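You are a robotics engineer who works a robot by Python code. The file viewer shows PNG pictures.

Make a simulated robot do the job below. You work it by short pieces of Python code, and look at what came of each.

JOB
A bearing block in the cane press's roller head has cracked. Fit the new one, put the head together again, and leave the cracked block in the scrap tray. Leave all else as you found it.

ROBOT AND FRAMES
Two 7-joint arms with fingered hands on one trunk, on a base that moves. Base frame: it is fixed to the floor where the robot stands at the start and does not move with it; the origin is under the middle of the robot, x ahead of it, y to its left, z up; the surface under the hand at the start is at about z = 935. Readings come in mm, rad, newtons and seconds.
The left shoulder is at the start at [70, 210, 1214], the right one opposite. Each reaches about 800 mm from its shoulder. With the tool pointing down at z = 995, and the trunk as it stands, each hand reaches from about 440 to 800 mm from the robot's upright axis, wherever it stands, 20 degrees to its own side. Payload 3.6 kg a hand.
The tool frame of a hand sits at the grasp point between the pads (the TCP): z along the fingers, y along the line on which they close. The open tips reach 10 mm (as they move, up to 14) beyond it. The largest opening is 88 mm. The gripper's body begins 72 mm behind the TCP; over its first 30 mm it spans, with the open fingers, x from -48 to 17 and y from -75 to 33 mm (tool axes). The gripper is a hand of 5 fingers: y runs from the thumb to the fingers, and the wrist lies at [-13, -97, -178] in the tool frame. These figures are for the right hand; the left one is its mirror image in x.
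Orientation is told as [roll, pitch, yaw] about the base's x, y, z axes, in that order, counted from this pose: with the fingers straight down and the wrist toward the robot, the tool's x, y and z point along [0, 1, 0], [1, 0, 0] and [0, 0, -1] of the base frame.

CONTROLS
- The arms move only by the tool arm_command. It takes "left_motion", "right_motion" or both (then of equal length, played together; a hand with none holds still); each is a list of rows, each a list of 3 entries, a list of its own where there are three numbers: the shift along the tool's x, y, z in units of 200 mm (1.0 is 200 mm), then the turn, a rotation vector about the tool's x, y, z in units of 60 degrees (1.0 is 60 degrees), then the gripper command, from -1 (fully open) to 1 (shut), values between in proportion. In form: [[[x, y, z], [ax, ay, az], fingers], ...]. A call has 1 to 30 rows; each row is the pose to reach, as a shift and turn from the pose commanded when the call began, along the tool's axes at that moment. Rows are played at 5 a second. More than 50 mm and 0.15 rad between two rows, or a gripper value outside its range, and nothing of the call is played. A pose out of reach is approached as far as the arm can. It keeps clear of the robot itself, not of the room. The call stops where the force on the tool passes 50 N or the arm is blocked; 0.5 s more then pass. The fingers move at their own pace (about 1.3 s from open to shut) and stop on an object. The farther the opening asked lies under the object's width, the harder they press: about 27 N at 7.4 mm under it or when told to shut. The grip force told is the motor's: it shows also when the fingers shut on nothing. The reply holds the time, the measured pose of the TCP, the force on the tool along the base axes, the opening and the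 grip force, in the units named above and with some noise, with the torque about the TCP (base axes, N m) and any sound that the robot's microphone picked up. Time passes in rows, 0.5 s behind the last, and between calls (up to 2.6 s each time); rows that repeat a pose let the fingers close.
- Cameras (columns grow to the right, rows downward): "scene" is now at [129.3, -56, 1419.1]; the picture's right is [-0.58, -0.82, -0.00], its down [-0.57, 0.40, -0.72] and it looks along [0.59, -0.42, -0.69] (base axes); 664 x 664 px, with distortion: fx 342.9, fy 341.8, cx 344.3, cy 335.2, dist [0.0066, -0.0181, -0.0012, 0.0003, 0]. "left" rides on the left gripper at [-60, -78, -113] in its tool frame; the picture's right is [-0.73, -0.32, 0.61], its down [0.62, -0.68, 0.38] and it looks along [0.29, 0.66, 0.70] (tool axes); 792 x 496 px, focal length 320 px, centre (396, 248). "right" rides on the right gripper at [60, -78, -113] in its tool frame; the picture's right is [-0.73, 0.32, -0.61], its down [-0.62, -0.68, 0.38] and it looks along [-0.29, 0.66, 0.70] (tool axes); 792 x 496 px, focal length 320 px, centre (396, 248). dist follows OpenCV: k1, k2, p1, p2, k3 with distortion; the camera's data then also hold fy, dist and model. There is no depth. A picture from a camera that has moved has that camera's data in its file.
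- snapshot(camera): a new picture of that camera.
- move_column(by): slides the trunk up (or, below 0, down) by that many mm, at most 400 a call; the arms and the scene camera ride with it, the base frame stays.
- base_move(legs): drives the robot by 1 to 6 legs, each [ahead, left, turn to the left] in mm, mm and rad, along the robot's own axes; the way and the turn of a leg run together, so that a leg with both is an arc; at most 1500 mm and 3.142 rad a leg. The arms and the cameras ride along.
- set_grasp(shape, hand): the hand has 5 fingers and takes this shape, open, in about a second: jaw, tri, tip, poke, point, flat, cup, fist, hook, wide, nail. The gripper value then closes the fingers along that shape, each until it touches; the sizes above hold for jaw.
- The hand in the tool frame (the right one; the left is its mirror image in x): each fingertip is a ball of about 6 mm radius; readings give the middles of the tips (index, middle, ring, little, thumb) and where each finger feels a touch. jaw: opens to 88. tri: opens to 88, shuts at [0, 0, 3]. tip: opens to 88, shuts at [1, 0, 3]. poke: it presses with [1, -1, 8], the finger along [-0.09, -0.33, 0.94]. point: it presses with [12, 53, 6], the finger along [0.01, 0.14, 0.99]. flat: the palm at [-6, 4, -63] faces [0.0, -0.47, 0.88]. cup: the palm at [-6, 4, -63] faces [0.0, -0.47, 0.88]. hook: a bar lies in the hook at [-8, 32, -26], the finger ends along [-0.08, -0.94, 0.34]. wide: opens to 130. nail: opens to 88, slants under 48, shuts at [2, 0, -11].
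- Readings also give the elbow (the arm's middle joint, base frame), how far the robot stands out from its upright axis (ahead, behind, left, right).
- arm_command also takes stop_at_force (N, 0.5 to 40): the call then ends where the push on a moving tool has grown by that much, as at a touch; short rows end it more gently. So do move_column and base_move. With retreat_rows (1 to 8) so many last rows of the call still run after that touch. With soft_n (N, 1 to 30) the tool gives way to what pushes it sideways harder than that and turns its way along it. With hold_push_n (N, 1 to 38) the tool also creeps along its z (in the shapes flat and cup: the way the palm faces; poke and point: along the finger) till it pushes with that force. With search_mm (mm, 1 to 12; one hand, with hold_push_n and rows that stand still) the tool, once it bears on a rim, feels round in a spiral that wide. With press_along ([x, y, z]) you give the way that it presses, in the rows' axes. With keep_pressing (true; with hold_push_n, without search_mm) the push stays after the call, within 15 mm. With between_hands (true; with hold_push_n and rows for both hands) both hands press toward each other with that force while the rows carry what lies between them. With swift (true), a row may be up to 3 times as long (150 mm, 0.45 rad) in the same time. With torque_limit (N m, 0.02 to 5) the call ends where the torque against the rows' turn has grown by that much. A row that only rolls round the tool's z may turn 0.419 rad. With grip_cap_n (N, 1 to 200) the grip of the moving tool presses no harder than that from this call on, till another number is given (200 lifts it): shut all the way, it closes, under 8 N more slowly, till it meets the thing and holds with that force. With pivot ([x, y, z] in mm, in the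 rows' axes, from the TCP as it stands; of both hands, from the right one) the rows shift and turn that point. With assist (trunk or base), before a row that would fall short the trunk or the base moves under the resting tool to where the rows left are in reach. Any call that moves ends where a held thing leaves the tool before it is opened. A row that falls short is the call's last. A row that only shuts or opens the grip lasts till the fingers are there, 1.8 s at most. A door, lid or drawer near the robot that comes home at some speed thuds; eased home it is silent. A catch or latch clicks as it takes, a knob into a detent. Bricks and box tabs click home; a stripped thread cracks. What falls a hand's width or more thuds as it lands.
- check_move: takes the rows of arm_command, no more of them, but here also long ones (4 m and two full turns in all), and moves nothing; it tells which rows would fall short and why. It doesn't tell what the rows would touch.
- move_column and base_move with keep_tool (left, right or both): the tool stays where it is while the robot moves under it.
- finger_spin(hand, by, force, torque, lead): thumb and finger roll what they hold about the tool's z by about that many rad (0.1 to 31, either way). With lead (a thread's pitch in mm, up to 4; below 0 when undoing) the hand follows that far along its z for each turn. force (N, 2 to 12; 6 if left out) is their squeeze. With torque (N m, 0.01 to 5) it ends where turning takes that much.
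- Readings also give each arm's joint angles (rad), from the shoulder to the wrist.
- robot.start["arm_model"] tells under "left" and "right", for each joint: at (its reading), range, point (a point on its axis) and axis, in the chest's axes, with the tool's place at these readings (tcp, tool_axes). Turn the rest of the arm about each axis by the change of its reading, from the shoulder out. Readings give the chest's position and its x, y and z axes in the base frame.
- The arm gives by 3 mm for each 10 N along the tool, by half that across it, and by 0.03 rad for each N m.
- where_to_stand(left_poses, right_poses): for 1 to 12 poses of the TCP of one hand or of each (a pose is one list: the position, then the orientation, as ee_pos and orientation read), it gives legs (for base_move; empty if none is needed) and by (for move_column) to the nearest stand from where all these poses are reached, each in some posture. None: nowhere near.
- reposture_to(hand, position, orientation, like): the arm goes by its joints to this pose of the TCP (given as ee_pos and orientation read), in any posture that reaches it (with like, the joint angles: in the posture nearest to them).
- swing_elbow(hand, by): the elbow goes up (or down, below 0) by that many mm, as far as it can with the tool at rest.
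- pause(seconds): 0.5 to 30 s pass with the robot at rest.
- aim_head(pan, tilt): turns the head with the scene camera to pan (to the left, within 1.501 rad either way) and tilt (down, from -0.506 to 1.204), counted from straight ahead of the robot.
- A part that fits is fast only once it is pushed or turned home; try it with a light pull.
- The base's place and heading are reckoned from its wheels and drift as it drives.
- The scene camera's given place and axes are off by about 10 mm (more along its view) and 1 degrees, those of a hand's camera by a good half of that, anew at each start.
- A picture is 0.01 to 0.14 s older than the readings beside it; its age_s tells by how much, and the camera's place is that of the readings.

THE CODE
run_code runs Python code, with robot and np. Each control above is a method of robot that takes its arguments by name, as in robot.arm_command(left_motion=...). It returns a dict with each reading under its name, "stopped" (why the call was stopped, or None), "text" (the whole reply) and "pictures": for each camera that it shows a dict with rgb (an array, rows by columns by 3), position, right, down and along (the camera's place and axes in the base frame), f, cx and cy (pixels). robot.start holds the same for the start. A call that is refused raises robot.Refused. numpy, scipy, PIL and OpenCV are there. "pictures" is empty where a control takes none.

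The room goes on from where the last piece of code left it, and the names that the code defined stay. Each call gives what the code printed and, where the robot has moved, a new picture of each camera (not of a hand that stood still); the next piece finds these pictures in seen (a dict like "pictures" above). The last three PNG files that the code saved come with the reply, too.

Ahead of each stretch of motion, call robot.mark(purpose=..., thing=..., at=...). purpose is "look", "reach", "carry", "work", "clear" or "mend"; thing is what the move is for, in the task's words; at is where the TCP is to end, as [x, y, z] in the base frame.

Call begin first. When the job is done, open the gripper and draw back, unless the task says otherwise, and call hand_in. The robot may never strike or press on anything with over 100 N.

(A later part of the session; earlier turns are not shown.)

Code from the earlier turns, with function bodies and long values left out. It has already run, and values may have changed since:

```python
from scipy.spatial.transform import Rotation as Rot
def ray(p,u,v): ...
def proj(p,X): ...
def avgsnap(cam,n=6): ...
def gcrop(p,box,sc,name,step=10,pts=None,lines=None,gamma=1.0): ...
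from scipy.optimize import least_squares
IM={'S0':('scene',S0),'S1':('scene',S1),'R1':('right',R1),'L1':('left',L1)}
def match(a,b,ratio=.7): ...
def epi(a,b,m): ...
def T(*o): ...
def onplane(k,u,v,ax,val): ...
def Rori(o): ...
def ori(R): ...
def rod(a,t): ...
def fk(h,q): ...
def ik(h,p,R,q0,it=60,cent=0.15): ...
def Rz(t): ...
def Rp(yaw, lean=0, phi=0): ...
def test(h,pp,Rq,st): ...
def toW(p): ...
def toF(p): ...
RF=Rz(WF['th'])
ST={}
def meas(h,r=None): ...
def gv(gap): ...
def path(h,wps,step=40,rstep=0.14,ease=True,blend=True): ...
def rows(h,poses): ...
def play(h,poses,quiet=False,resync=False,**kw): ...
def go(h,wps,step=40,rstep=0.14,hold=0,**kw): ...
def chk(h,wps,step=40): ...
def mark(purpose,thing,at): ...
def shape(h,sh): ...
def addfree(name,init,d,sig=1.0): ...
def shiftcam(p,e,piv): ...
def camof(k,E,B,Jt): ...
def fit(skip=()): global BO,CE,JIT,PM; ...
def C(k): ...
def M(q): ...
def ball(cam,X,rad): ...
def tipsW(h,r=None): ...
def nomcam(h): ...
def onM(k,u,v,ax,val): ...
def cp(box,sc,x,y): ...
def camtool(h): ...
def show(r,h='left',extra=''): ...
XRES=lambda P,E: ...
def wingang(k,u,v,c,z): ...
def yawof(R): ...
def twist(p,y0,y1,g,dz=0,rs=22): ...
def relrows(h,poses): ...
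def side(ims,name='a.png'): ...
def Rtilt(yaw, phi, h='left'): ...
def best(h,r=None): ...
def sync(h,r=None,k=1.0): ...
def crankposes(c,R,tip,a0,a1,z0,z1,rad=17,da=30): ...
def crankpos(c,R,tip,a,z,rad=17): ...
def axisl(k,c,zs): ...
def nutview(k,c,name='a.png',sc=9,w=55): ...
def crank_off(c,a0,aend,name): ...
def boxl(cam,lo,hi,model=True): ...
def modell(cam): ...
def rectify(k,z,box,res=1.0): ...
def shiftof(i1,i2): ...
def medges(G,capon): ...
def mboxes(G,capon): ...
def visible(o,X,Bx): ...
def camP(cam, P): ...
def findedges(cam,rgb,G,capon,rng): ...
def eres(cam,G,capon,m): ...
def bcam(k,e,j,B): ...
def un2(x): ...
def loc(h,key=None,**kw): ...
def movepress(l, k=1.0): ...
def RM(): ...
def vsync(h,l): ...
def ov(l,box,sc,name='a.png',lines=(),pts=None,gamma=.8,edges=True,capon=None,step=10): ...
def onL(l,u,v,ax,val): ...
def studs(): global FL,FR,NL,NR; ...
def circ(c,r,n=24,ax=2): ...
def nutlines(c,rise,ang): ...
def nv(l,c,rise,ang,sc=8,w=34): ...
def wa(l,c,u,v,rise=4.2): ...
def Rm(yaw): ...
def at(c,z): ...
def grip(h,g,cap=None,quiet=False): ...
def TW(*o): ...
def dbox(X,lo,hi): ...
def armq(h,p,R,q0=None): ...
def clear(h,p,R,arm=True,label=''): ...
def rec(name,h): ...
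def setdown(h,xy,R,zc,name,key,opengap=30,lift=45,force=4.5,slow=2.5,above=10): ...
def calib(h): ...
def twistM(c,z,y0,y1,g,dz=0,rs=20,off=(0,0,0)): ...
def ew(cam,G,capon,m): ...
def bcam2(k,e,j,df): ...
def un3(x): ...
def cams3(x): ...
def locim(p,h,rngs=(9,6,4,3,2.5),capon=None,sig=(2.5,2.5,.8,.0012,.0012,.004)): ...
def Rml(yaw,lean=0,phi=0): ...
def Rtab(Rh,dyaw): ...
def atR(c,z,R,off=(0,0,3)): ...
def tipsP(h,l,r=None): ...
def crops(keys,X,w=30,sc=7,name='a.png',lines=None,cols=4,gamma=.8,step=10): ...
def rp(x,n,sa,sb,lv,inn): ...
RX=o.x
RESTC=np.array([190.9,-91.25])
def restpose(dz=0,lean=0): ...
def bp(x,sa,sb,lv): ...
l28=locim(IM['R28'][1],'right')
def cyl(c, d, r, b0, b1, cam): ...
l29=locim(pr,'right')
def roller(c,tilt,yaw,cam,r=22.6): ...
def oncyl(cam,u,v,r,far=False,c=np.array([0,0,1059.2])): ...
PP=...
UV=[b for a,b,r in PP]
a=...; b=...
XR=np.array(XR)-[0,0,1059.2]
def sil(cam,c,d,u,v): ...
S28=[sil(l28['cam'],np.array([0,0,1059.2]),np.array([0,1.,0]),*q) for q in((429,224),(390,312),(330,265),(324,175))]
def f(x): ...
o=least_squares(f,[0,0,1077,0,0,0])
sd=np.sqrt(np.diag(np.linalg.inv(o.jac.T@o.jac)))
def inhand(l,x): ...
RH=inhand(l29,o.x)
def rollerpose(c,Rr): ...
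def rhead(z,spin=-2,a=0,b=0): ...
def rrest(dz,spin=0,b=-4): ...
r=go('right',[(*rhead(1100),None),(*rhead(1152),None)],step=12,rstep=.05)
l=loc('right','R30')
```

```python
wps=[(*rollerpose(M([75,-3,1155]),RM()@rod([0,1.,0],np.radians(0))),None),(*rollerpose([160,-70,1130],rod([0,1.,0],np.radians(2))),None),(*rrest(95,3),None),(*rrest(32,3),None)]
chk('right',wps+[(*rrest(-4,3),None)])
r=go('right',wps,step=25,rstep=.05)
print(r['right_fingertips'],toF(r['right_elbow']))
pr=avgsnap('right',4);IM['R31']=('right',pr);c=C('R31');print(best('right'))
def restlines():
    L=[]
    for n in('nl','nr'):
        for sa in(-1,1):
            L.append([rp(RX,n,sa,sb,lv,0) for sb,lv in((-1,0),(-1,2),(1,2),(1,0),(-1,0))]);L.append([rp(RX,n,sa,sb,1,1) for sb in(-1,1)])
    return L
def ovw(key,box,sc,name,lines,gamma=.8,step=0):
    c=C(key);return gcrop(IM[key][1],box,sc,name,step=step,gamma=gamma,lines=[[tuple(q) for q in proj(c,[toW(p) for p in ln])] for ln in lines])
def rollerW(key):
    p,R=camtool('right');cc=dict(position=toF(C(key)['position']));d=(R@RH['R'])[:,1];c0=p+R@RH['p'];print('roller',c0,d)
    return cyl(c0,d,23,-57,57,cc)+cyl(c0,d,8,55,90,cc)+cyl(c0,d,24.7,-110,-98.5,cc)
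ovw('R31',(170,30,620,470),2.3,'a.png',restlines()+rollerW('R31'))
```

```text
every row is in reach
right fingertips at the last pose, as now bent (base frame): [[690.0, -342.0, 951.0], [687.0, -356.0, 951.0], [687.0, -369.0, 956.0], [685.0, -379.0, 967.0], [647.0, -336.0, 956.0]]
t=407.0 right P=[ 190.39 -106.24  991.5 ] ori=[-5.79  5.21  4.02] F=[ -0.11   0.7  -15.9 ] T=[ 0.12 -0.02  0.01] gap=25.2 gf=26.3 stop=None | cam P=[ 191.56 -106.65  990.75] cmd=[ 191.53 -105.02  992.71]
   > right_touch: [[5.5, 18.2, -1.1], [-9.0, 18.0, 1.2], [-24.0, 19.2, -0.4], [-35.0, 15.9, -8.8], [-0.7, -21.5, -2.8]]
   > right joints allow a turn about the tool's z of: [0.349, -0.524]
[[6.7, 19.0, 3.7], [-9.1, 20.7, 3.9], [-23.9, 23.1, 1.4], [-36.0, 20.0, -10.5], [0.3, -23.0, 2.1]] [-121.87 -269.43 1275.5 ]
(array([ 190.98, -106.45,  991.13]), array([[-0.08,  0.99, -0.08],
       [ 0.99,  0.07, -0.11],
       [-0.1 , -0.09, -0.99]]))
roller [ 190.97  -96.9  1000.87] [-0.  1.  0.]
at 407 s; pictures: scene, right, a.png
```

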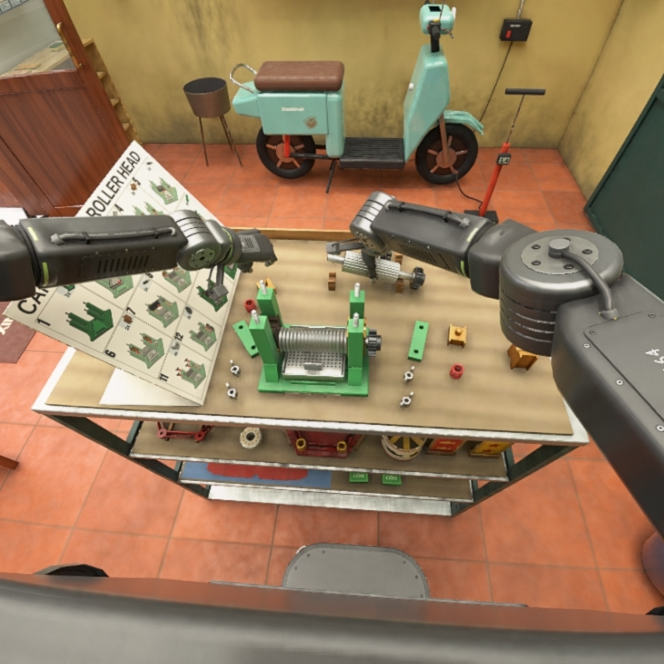

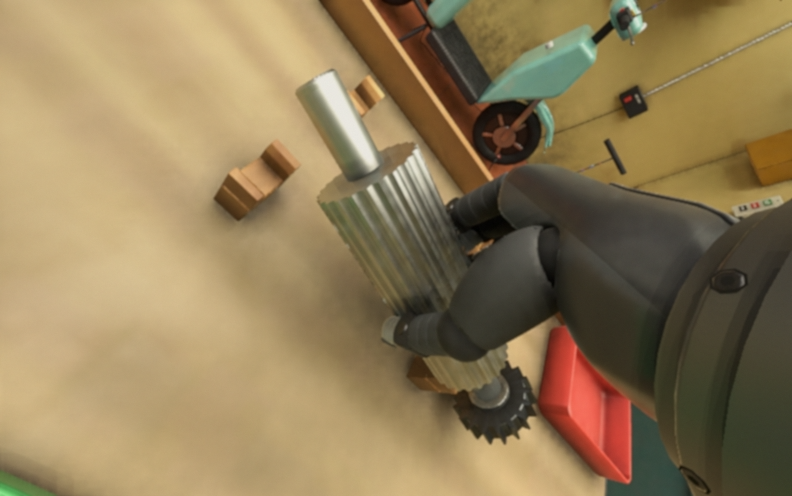

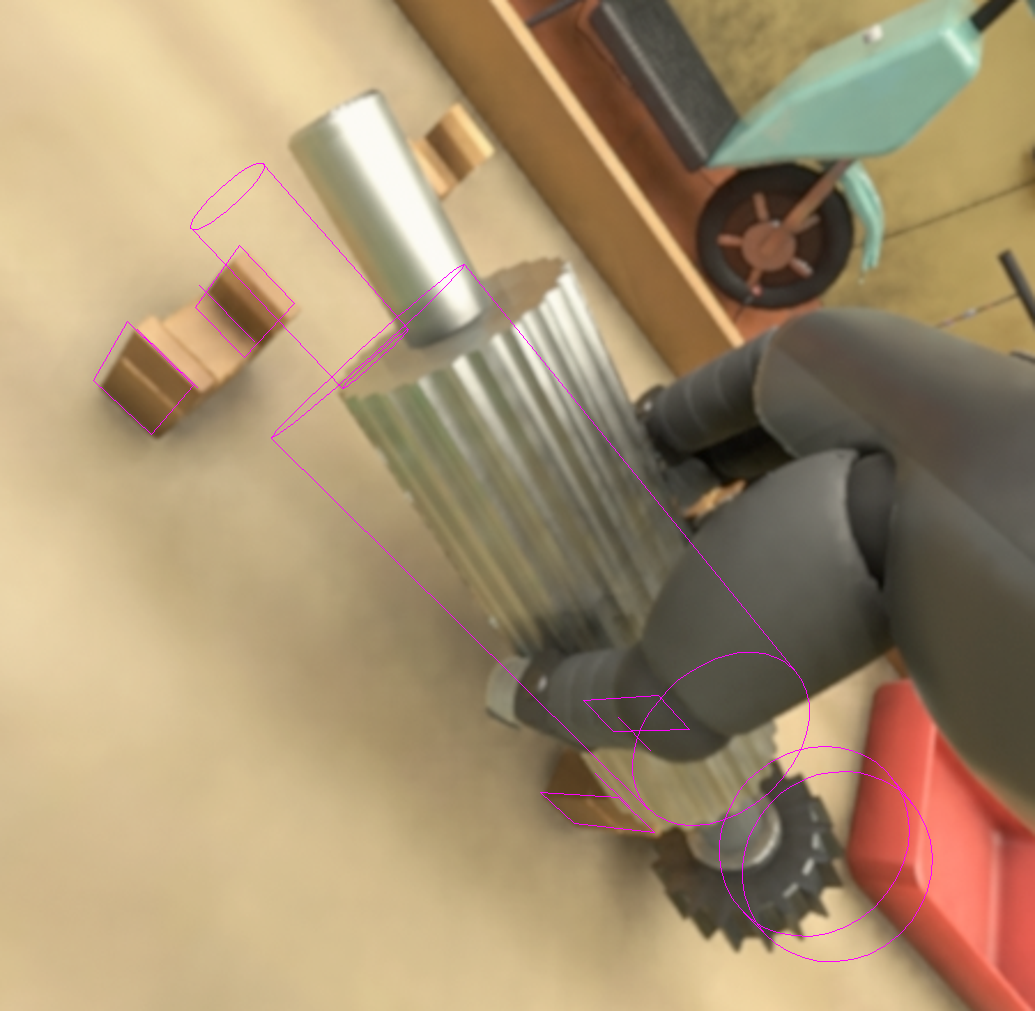

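```python
a=gcrop(IM['R31'][1],(280,55,450,290),4,None,gamma=.8);b=gcrop(IM['R31'][1],(390,320,560,460),5,None,gamma=.6);side([a,b],'a.png')
ps=avgsnap('scene',6);IM['S6']=('scene',ps);gcrop(ps,(310,225,440,305),9,'b.png')
```

```text
at 407 s; pictures: a.png, b.png
```

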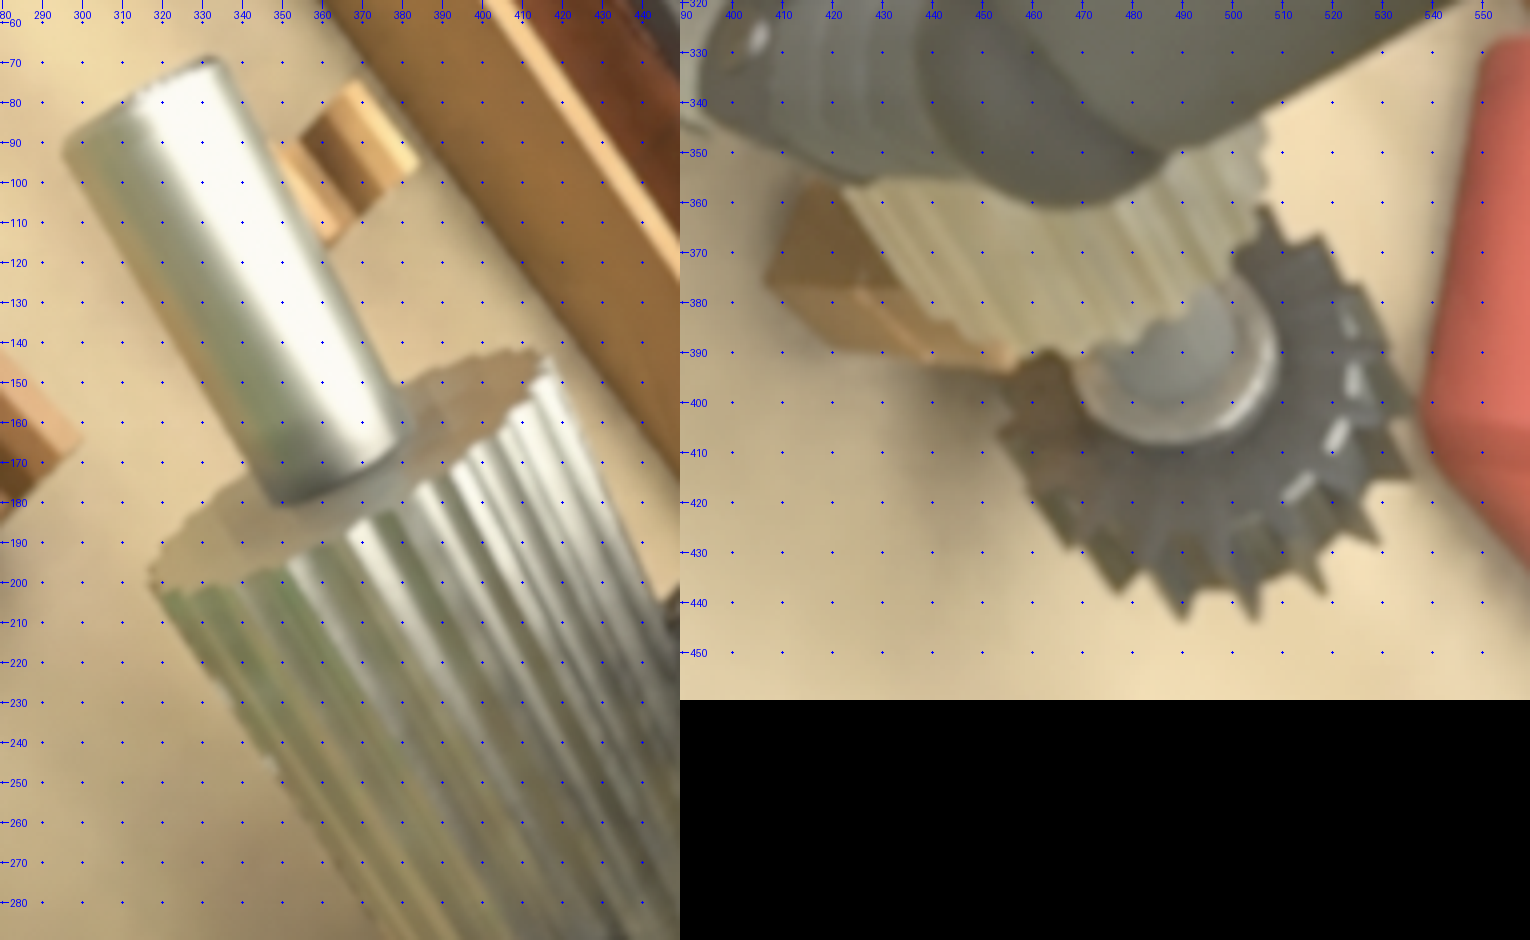

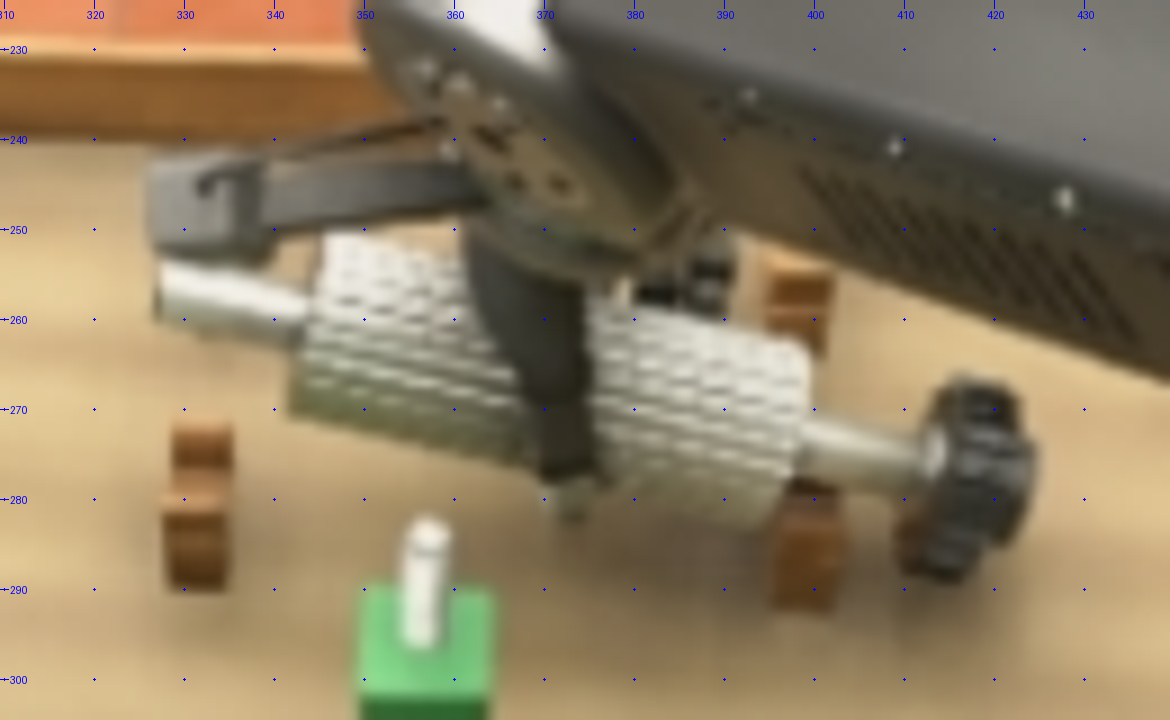

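```python
def camW(key):
    c=C(key);q=dict(c);q['position']=toF(c['position'])
    for k in('right','down','along'): q[k]=RF.T@np.array(c[k])
    return q
cw=camW('R31');print(proj(cw,[[190,-16,960]]),proj(C('R31'),[toW([190,-16,960])]))
def circres(cam,c,d,b,r,pts):
    u=np.cross(d,[0,0,1.]);u/=np.linalg.norm(u);v=np.cross(d,u);t=np.linspace(0,2*np.pi,720)
    Q=proj(cam,c+d*b+r*(np.cos(t)[:,None]*u+np.sin(t)[:,None]*v));T=np.gradient(Q,axis=0);T/=np.linalg.norm(T,axis=1)[:,None];out=[]
    for p in pts:
        i=np.argmin(((Q-p)**2).sum(1));e=p-Q[i];out.append(e[0]*T[i,1]-e[1]*T[i,0])
    return out
def dirv(t,y): d=np.array([-np.tan(y),1,np.tan(t)]);return d/np.linalg.norm(d)
def fitroller(cam,circs,sils,x0):
    def f(x):
        d=dirv(x[3],x[4]);o=[]
        for b,r,pts in circs: o+=circres(cam,x[:3],d,b,r,np.array(pts,float))
        for r,pts in sils: o+=[(sil(cam,x[:3],d,*q)-r)*2.5 for q in pts]
        return np.array(o)
    o=least_squares(f,x0,loss='soft_l1',x_scale=[1,1,1,.01,.01],diff_step=1e-4);sd=np.sqrt(np.diag(np.linalg.inv(o.jac.T@o.jac)))
    print('centre',o.x[:3],'tilt,yaw',np.degrees(o.x[3:]),'rms',np.sqrt(np.mean(o.fun**2)),'sd',sd[:3],np.degrees(sd[3:]));return o.x
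circs=[(57.3,22.6,[(316,198),(320,203),(340,200.5),(352,195),(367,187),(383,177),(393,171),(405,158),(416,145),(411,141.5),(398,143.5),(386,148.5),(337,175),(326,183)]),
(57.3,8,[(348,180),(360,179),(372,173),(380,167)]),(90.3,8,[(296,90),(312,78),(332,68)]),(-57.8,22.8,[(441,382),(456,390),(468,391),(481,387),(491,382),(505,366),(507.5,356)]),
(-110.5,24.8,[(477,438.5),(490,444),(504,444),(518.5,439),(529.5,428.5),(535.5,415)])]
sils=[(8,[(296,95),(320,135),(344,174),(337,72),(360,114),(379,150)])]
x=fitroller(cw,circs,sils,[191,-97,1001,.25,-.1]);d=dirv(x[3],x[4])
for b in(75,-57.8,-75,-105): print(b,x[:3]+d*b)
print(camtool('right')[0])
ovw('R31',(170,30,620,470),2.3,'a.png',restlines()+cyl(x[:3],d,22.8,-57.8,57.3,cw)+cyl(x[:3],d,8,57,90.3,cw)+cyl(x[:3],d,24.7,-110.5,-98.5,cw))
ovw('S6',(310,225,440,305),9,'b.png',restlines()+(lambda cw:cyl(x[:3],d,22.8,-57.8,57.3,cw)+cyl(x[:3],d,8,57,90.3,cw)+cyl(x[:3],d,24.7,-110.5,-98.5,cw))(camW('S6')))
```

```text
[[252.22 178.23]] [[252.22 178.23]]
centre [ 192.13 -100.32 1004.71] tilt,yaw [14.17 -1.74] rms 1.7688813432900443 sd [0.46 0.29 0.53] [0.25 0.25]
75 [ 194.34  -27.63 1023.06]
-57.8 [ 190.44 -156.34  990.56]
-75 [ 189.93 -173.    986.35]
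-105 [ 189.05 -202.08  979.01]
[ 191.56 -106.65  990.75]
at 407 s; pictures: a.png, b.png
```

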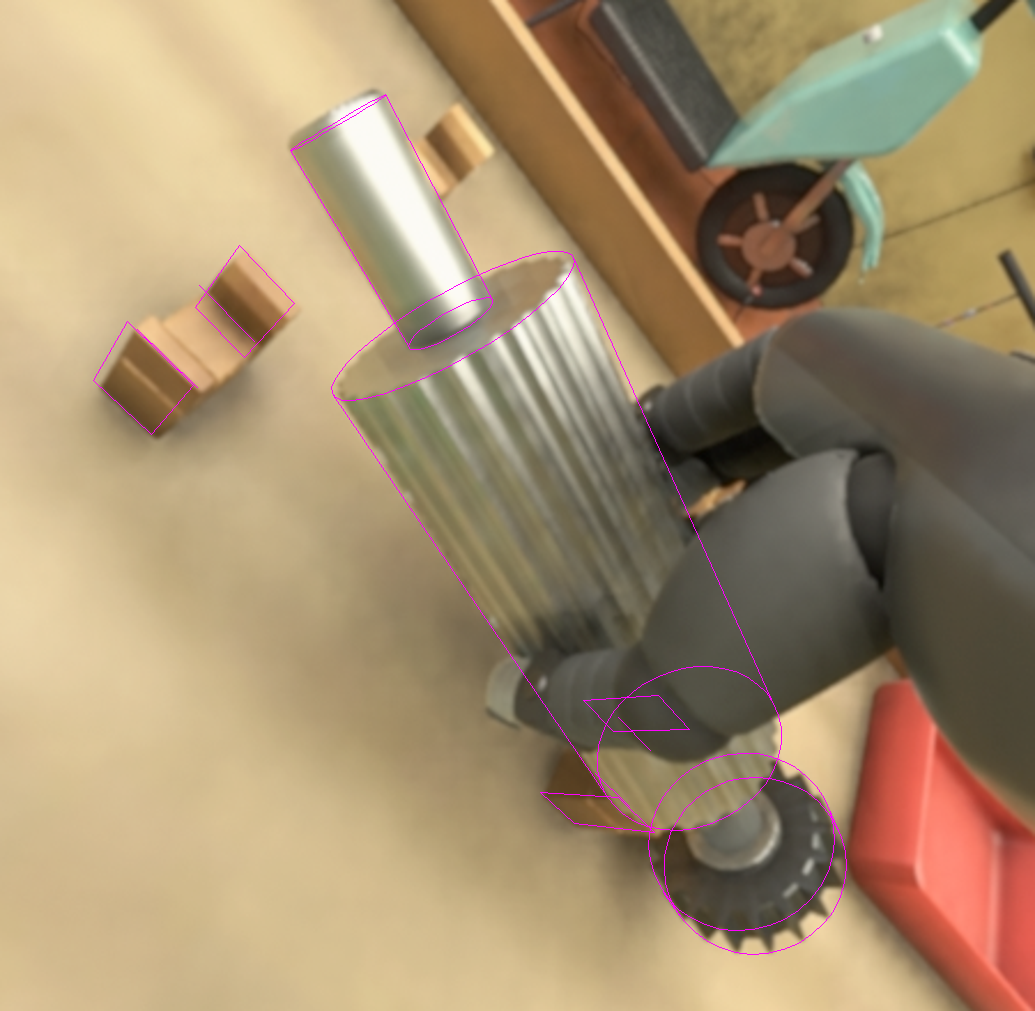

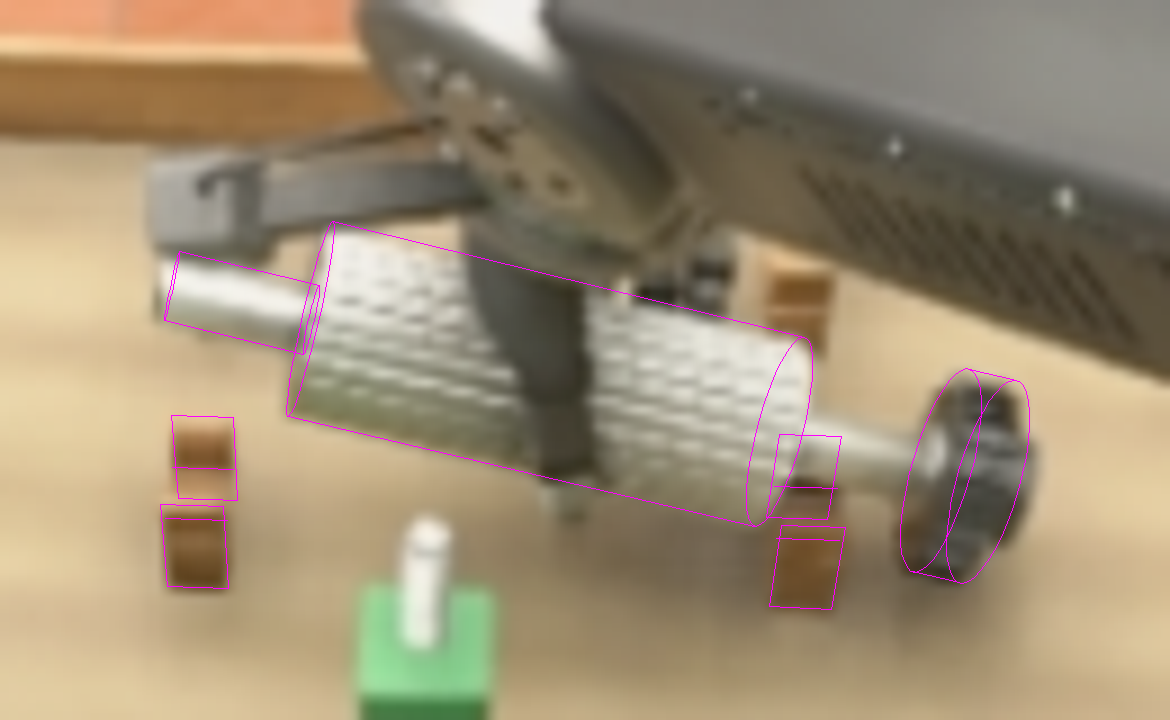

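```python
p=ST['right']['p'].copy();R=ST['right']['R'].copy()
R2=Rz(np.radians(1.5))@R
r=go('right',[(p+[-0.7,4,-8],R2,None),(p+[-0.7,4,-38],R2,None)],step=3,stop_at_force=13)
print(r['right_fingertips'])
pr=avgsnap('right',4);IM['R32']=('right',pr)
ovw('R32',(130,30,620,470),2.3,'a.png',restlines())
ps=avgsnap('scene',6);IM['S7']=('scene',ps);gcrop(ps,(310,225,440,305),9,'b.png',step=0)
```

```text
t=410.4 right P=[ 189.69 -103.    957.3 ] ori=[-6.02  5.27  5.16] F=[ 0.04 -1.46 -6.1 ] T=[-0.13  0.02 -0.06] gap=27.0 gf=26.9 stop=None | cam P=[ 190.5  -102.41  957.59] cmd=[ 190.83 -101.02  954.71]
   > right_touch: [[6.1, 18.6, -1.0], [-8.5, 17.5, 0.8], [-23.0, 18.7, -2.2], [-35.1, 18.0, -9.5], [0.2, -21.1, -3.7]]
   > right joints allow a turn about the tool's z of: [0.0, -0.349]
[[6.7, 19.0, 3.7], [-8.9, 20.3, 3.6], [-23.7, 21.0, 0.4], [-35.3, 22.0, -10.1], [0.6, -22.0, 1.1]]
at 410 s; pictures: scene, right, a.png, b.png
```

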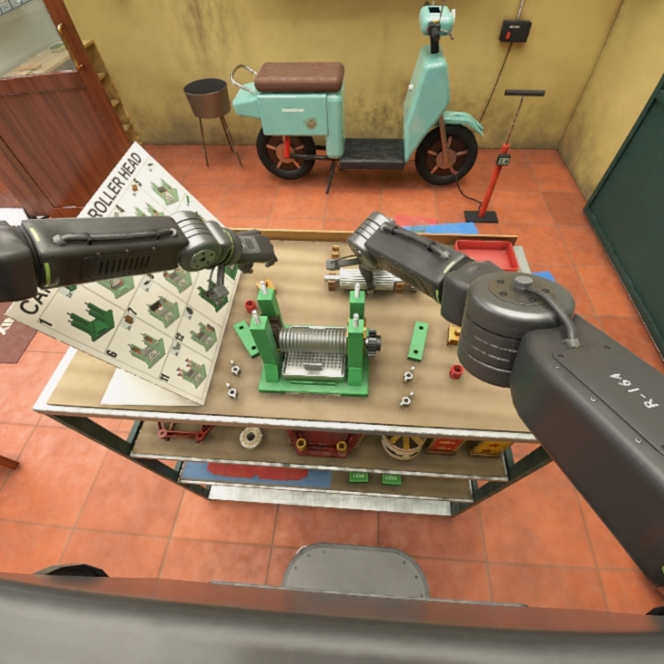

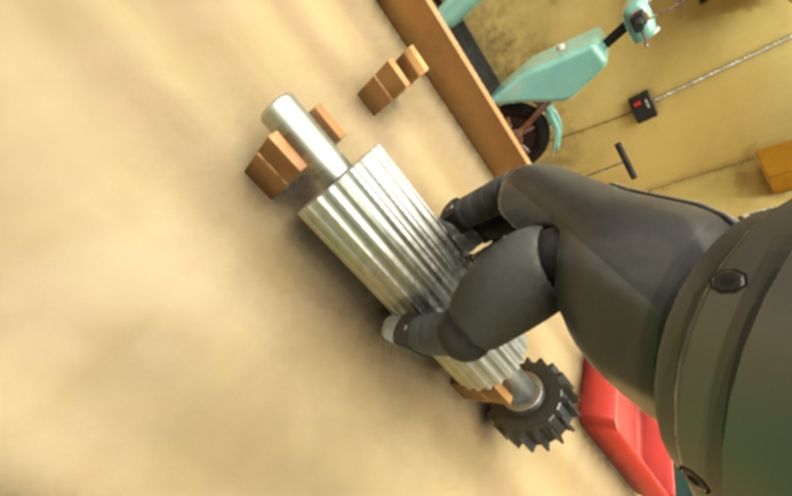

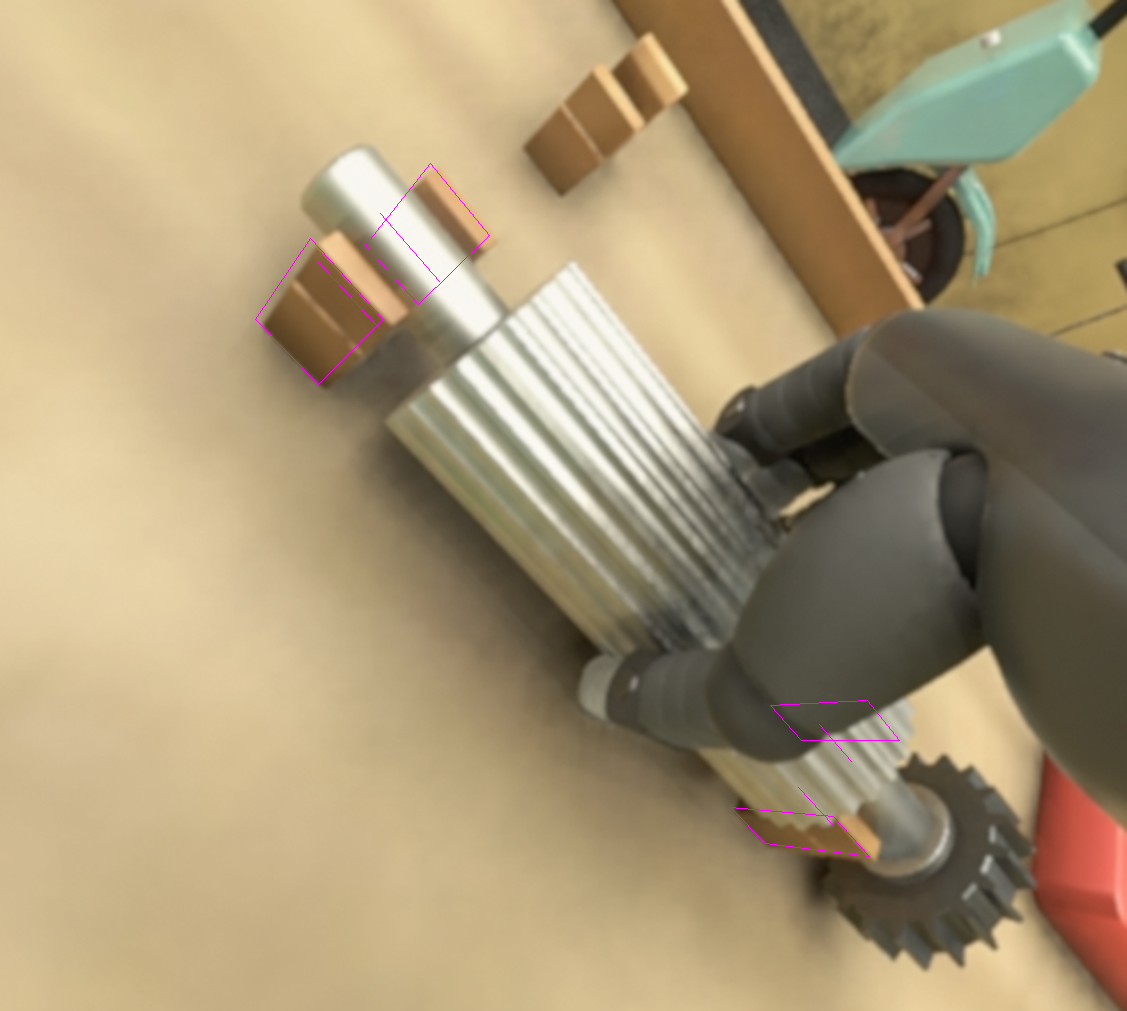

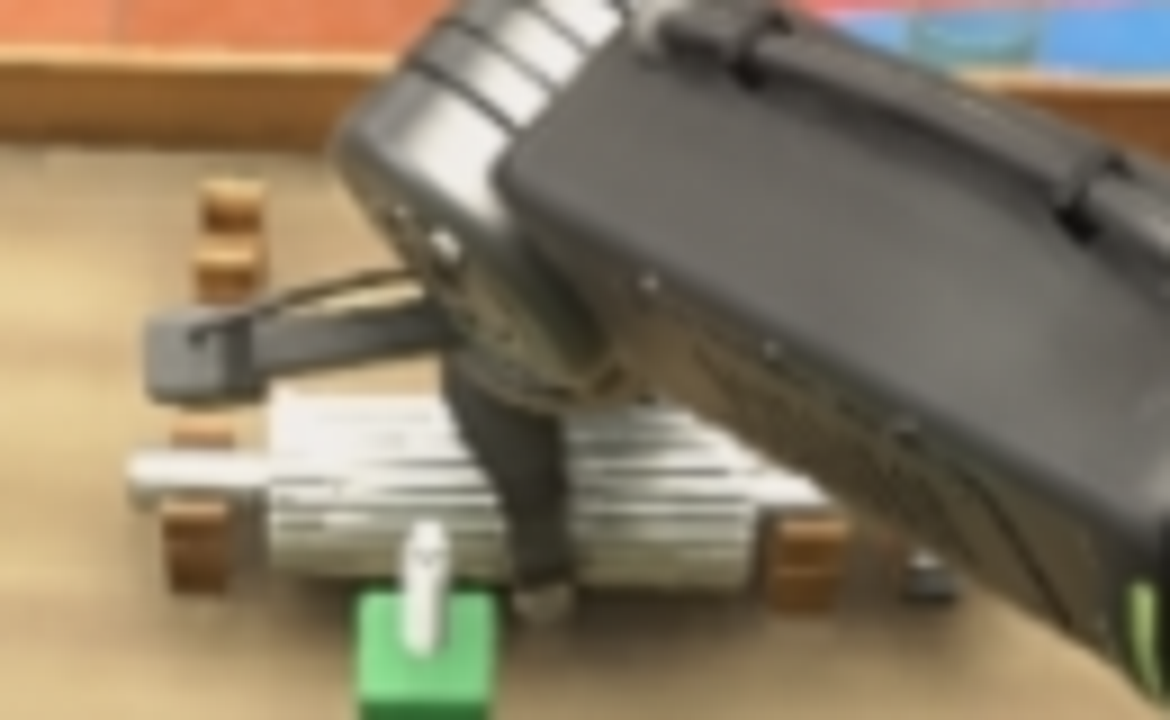

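```python
rec('roller','right')
mark('clear','upper roller',[185,-95,1030])
r=grip('right',60,quiet=True)
print(r['right_force'],r['right_finger_gap'])
p=ST['right']['p']
r=go('right',[(p+[0,2,25],None,None),((186,-95,1035),Rp(4,0),None)],step=20)
pr=avgsnap('right',4);IM['R33']=('right',pr)
ovw('R33',(130,30,620,470),2.3,'a.png',restlines(),step=10)
```

```text
[-0.5, -0.6, 0.6] 59.0
t=415.0 right P=[ 185.38  -95.97 1034.  ] ori=[0.29 0.69 4.36] F=[ 0.66 -0.11 -0.1 ] T=[0. 0. 0.] gap=59.2 gf=0.1 stop=None | cam P=[ 186.58  -95.4  1033.77] cmd=[ 186.  -95. 1035.]
   > right joints allow a turn about the tool's z of: [0.698, -0.873]
at 415 s; pictures: scene, right, a.png
```

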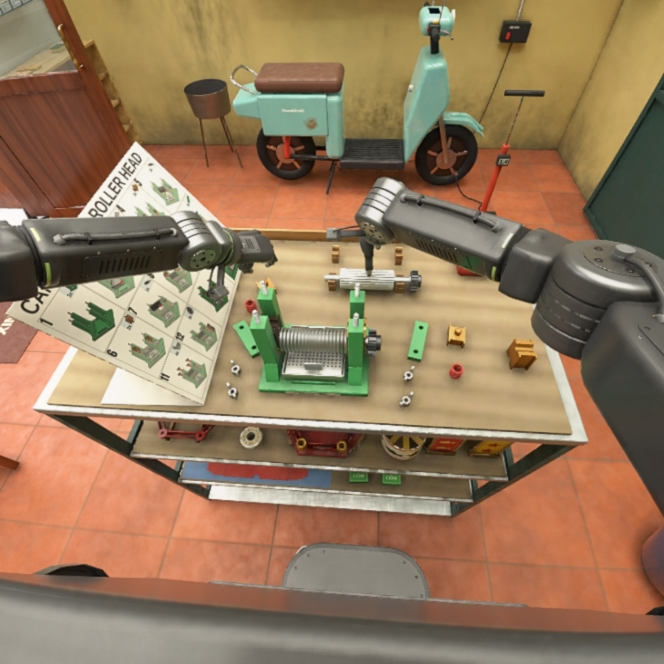

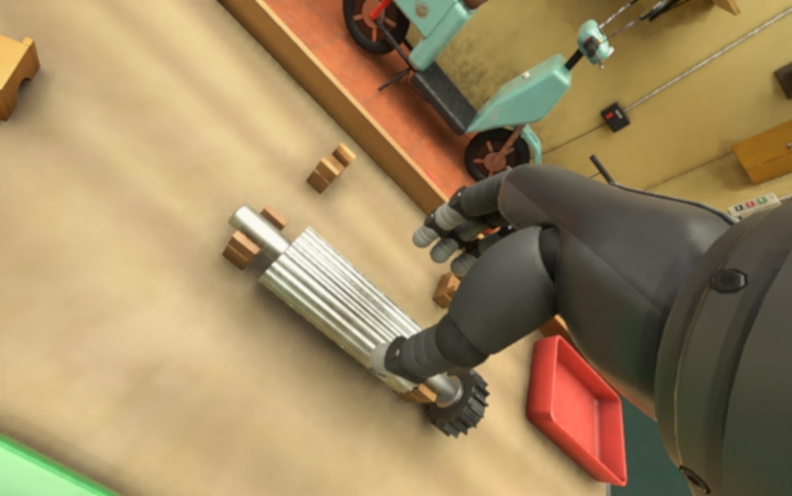

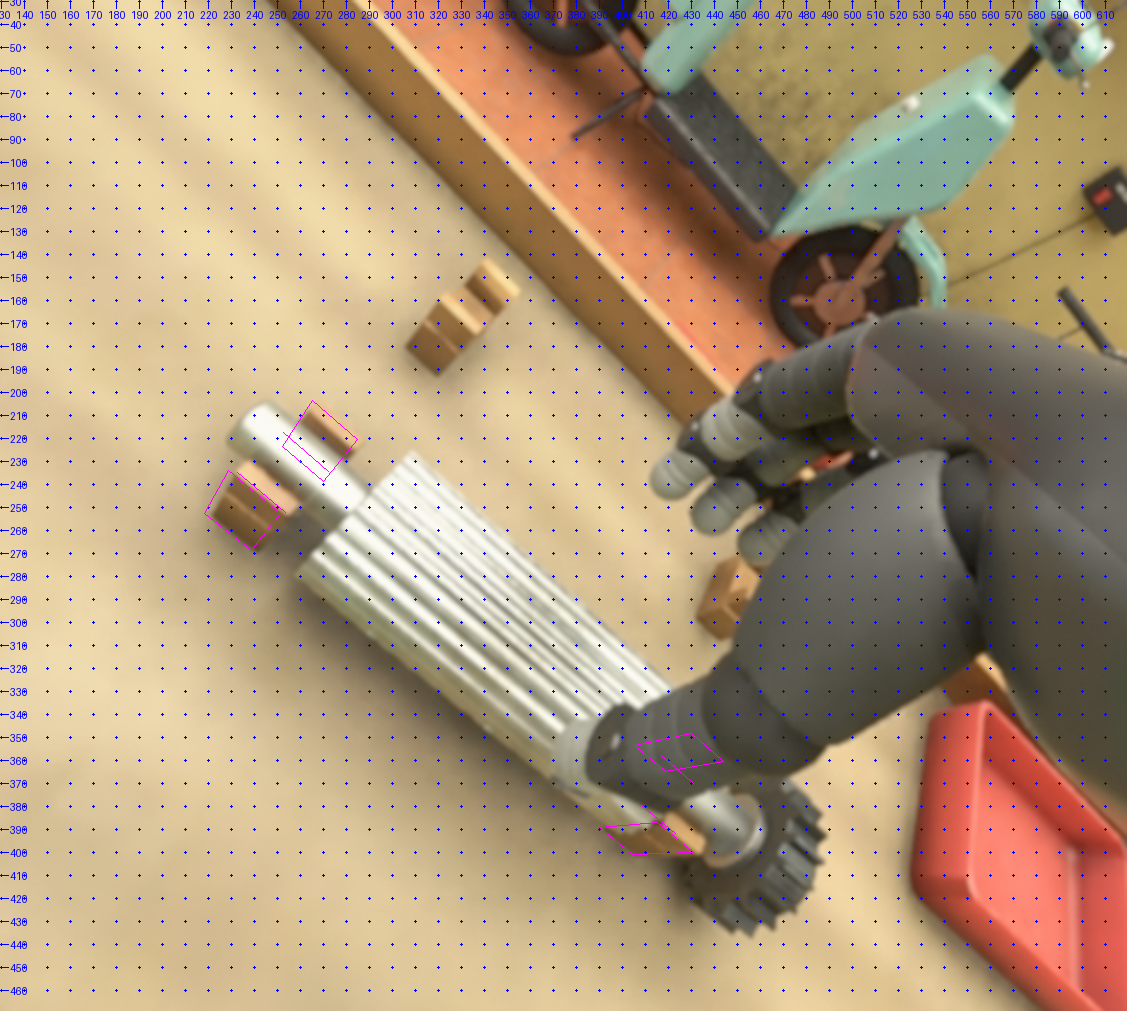

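```python
RB=Rml(90,61)
A0,Z0=-9.0,1049.5
wps=[((172,-95,1130),Rp(18,3),56),((80,-55,1195),Rp(50,24),50),((-15,30,1190),Rml(82,52),46),(at((A0-14,74.9),1150),RB,46),(at((A0-12,74.9),1095),RB,46)]
chk('right',wps+[(at((A0,74.9),Z0),RB,46),(at((A0,74.9),1150),RB,46)])
for p,R,g in wps: clear('right',p,R)
RT=Rtab(RB,-28)
chk('right',wps[:4]+[((40,-20,1190),Rtab(RB,-8),None),((200,-280,1120),RT,None),((275,-360,1030),RT,None),((275,-360,980),RT,None)])
```

```text
every row is in reach
right fingertips at the last pose, as now bent (base frame): [[532.0, -77.0, 1144.0], [539.0, -79.0, 1157.0], [544.0, -79.0, 1172.0], [541.0, -78.0, 1187.0], [513.0, -147.0, 1149.0]]
 sheet 342(#11) head 99(#7) table 209(#6) ikerr 0.0 margin 0.39 elbow [-117. -358. 1312.]
 sheet 328(#11) head 80(#6) table 263(#6) ikerr 0.0 margin 0.50 elbow [-132. -415. 1343.]
 sheet 235(#11) head 73(#11) table 240(#8) ikerr 0.0 margin 0.39 elbow [-116. -350. 1370.]
 sheet 175(#11) head 39(#11) table 187(#8) ikerr 0.0 margin 0.29 elbow [-112. -295. 1344.]
 sheet 147(#11) head 7(#11) table 132(#8) ikerr 0.0 margin 0.31 elbow [-116. -296. 1292.]
every row is in reach
right fingertips at the last pose, as now bent (base frame): [[699.0, -583.0, 972.0], [704.0, -588.0, 985.0], [708.0, -591.0, 999.0], [706.0, -588.0, 1015.0], [649.0, -637.0, 977.0]]
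at 415 s; pictures: scene
```

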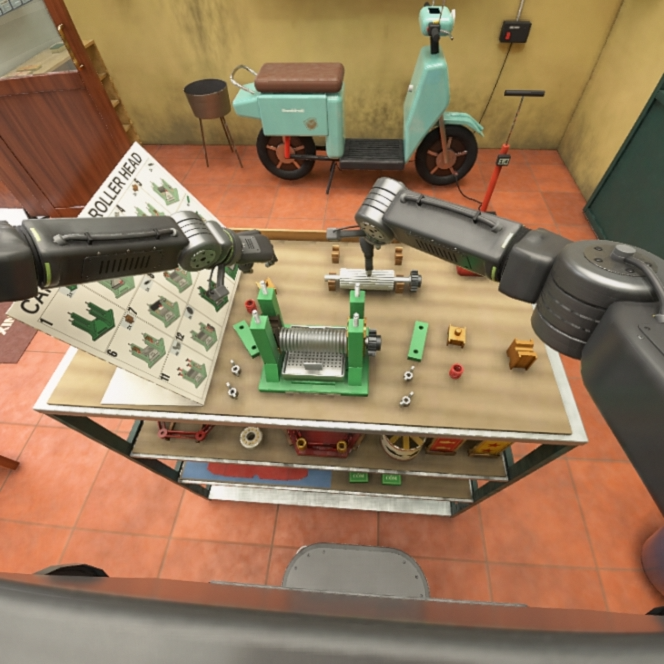

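```python
mark('reach','cracked bearing block',at((A0,74.9),Z0))
r=go('right',wps[:4]+[(at((A0-14,74.9),1120),RB,46)],step=36,rstep=.135)
print(r['right_fingertips'])
l=loc('right','R34')
def blocklines(c=(0,74.9),z0=1013.6,H=45.6,A=20.8,T=15,R=np.eye(3),notch=True):
    L=[];o=np.array([c[0],c[1],z0])
    for s in(-1,1):
        t=np.linspace(0,np.pi,12)
        P=[(-A,0),(-A,H)]+[(-8.5*np.cos(u),H-8.5*np.sin(u)) for u in t]+[(A,H),(A,0)]+[(8.5*np.cos(u),8.5*np.sin(u)) for u in t]+[(-A,0)]
        L.append([o+R@np.array([a,s*T,z]) for a,z in P])
    return L
ov(l,(100,20,620,440),2.4,'a.png',lines=blocklines(),step=0,gamma=.6)
```

```text
t=419.5 right P=[ -33.05   70.04 1119.6 ] ori=[-60.73   0.    90.65] F=[ 0.16 -0.16  0.2 ] T=[-0.01 -0.01  0.01] gap=47.2 gf=0.1 stop=None | cam P=[ -31.87   70.01 1120.89] cmd=[ -32.12   70.8  1120.  ]
   > right joints allow a turn about the tool's z of: [1.396, -1.396]
[[4.2, 30.4, 3.4], [-8.8, 29.2, 2.9], [-22.8, 29.0, -0.8], [-35.6, 31.5, -10.5], [0.1, -29.8, 2.4]]
loc right: tool in head frame [ -22.12   75.32 1119.99] ori [-60.63  -0.26  89.95] corr [ 0.49  1.42 -0.83] [ 0.03  0.05 -0.09] n=133 med=0.72 sd=[0.37 0.48 0.25]
at 419 s; pictures: scene, right, a.png
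```

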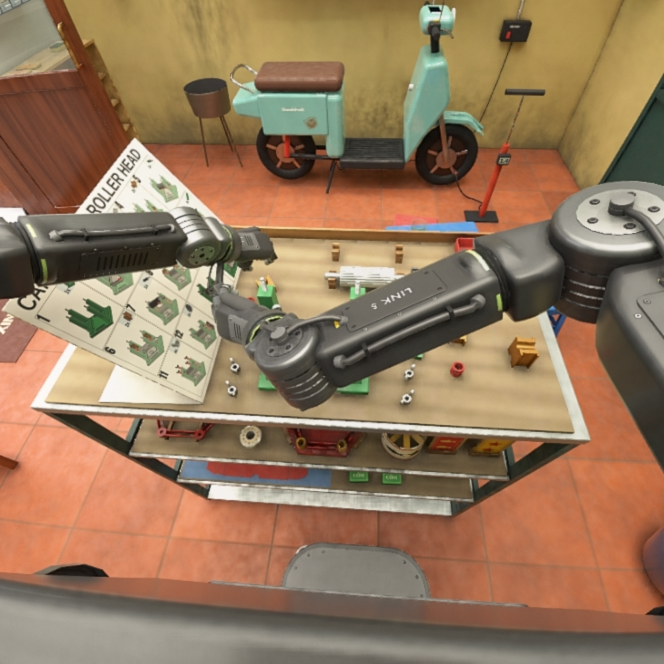

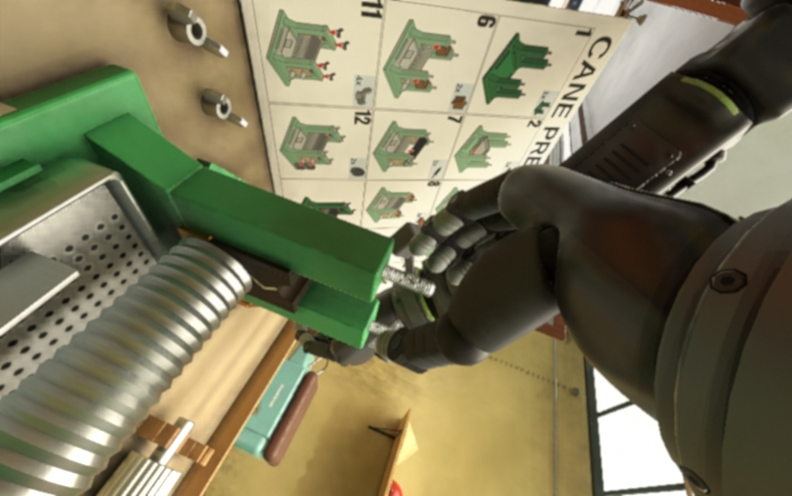

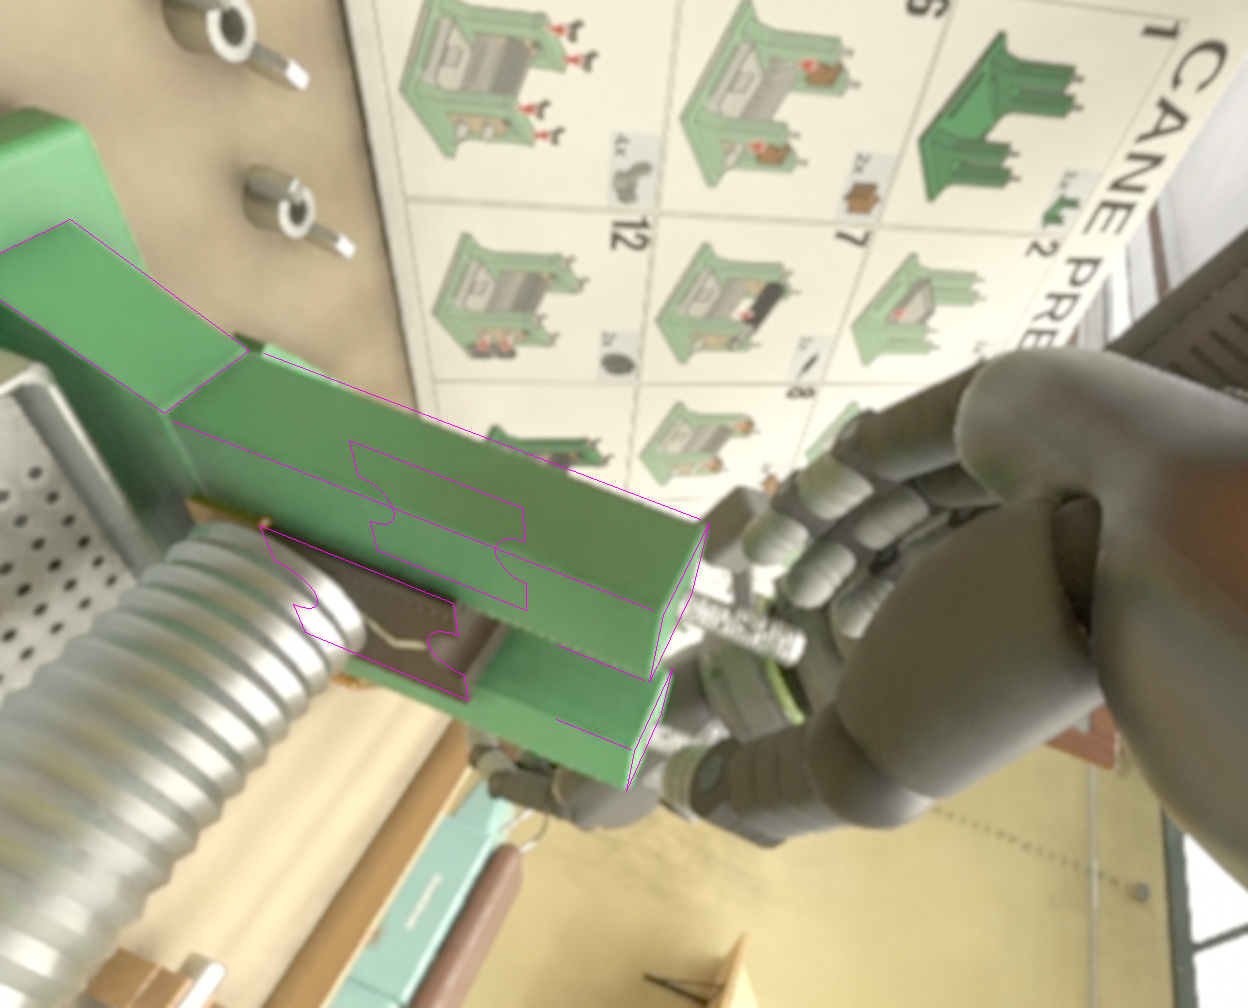

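```python
vsync('right',l)
r=go('right',[(at((A0-11,74.9),1066),RB,46),(at((A0,74.9),Z0),RB,44)],step=6,stop_at_force=5)
print(r['right_fingertips'])
l=loc('right','R35')
ov(l,(150,20,620,440),2.4,'a.png',lines=blocklines(),step=0,gamma=.6)
```

```text
t=423.0 right P=[ -20.1    69.18 1049.9 ] ori=[-61.13   0.4   90.59] F=[ 0.5  -0.26  0.3 ] T=[ 0.01  0.   -0.03] gap=44.9 gf=0.1 stop=None | cam P=[ -19.54   68.8  1049.96] cmd=[ -18.12   70.94 1049.5 ]
   > right joints allow a turn about the tool's z of: [1.396, -1.047]
[[5.1, 27.2, 3.3], [-9.4, 29.0, 3.0], [-23.8, 28.7, 0.8], [-36.1, 30.2, -11.0], [0.5, -28.6, 1.8]]
loc right: tool in head frame [ -10.4    73.72 1051.16] ori [-61.3    0.35  89.83] corr [-0.09  1.13  1.08] [ 0.02 -0.04 -0.08] n=61 med=0.43 sd=[0.42 0.49 0.26]
at 423 s; pictures: scene, right, a.png
```

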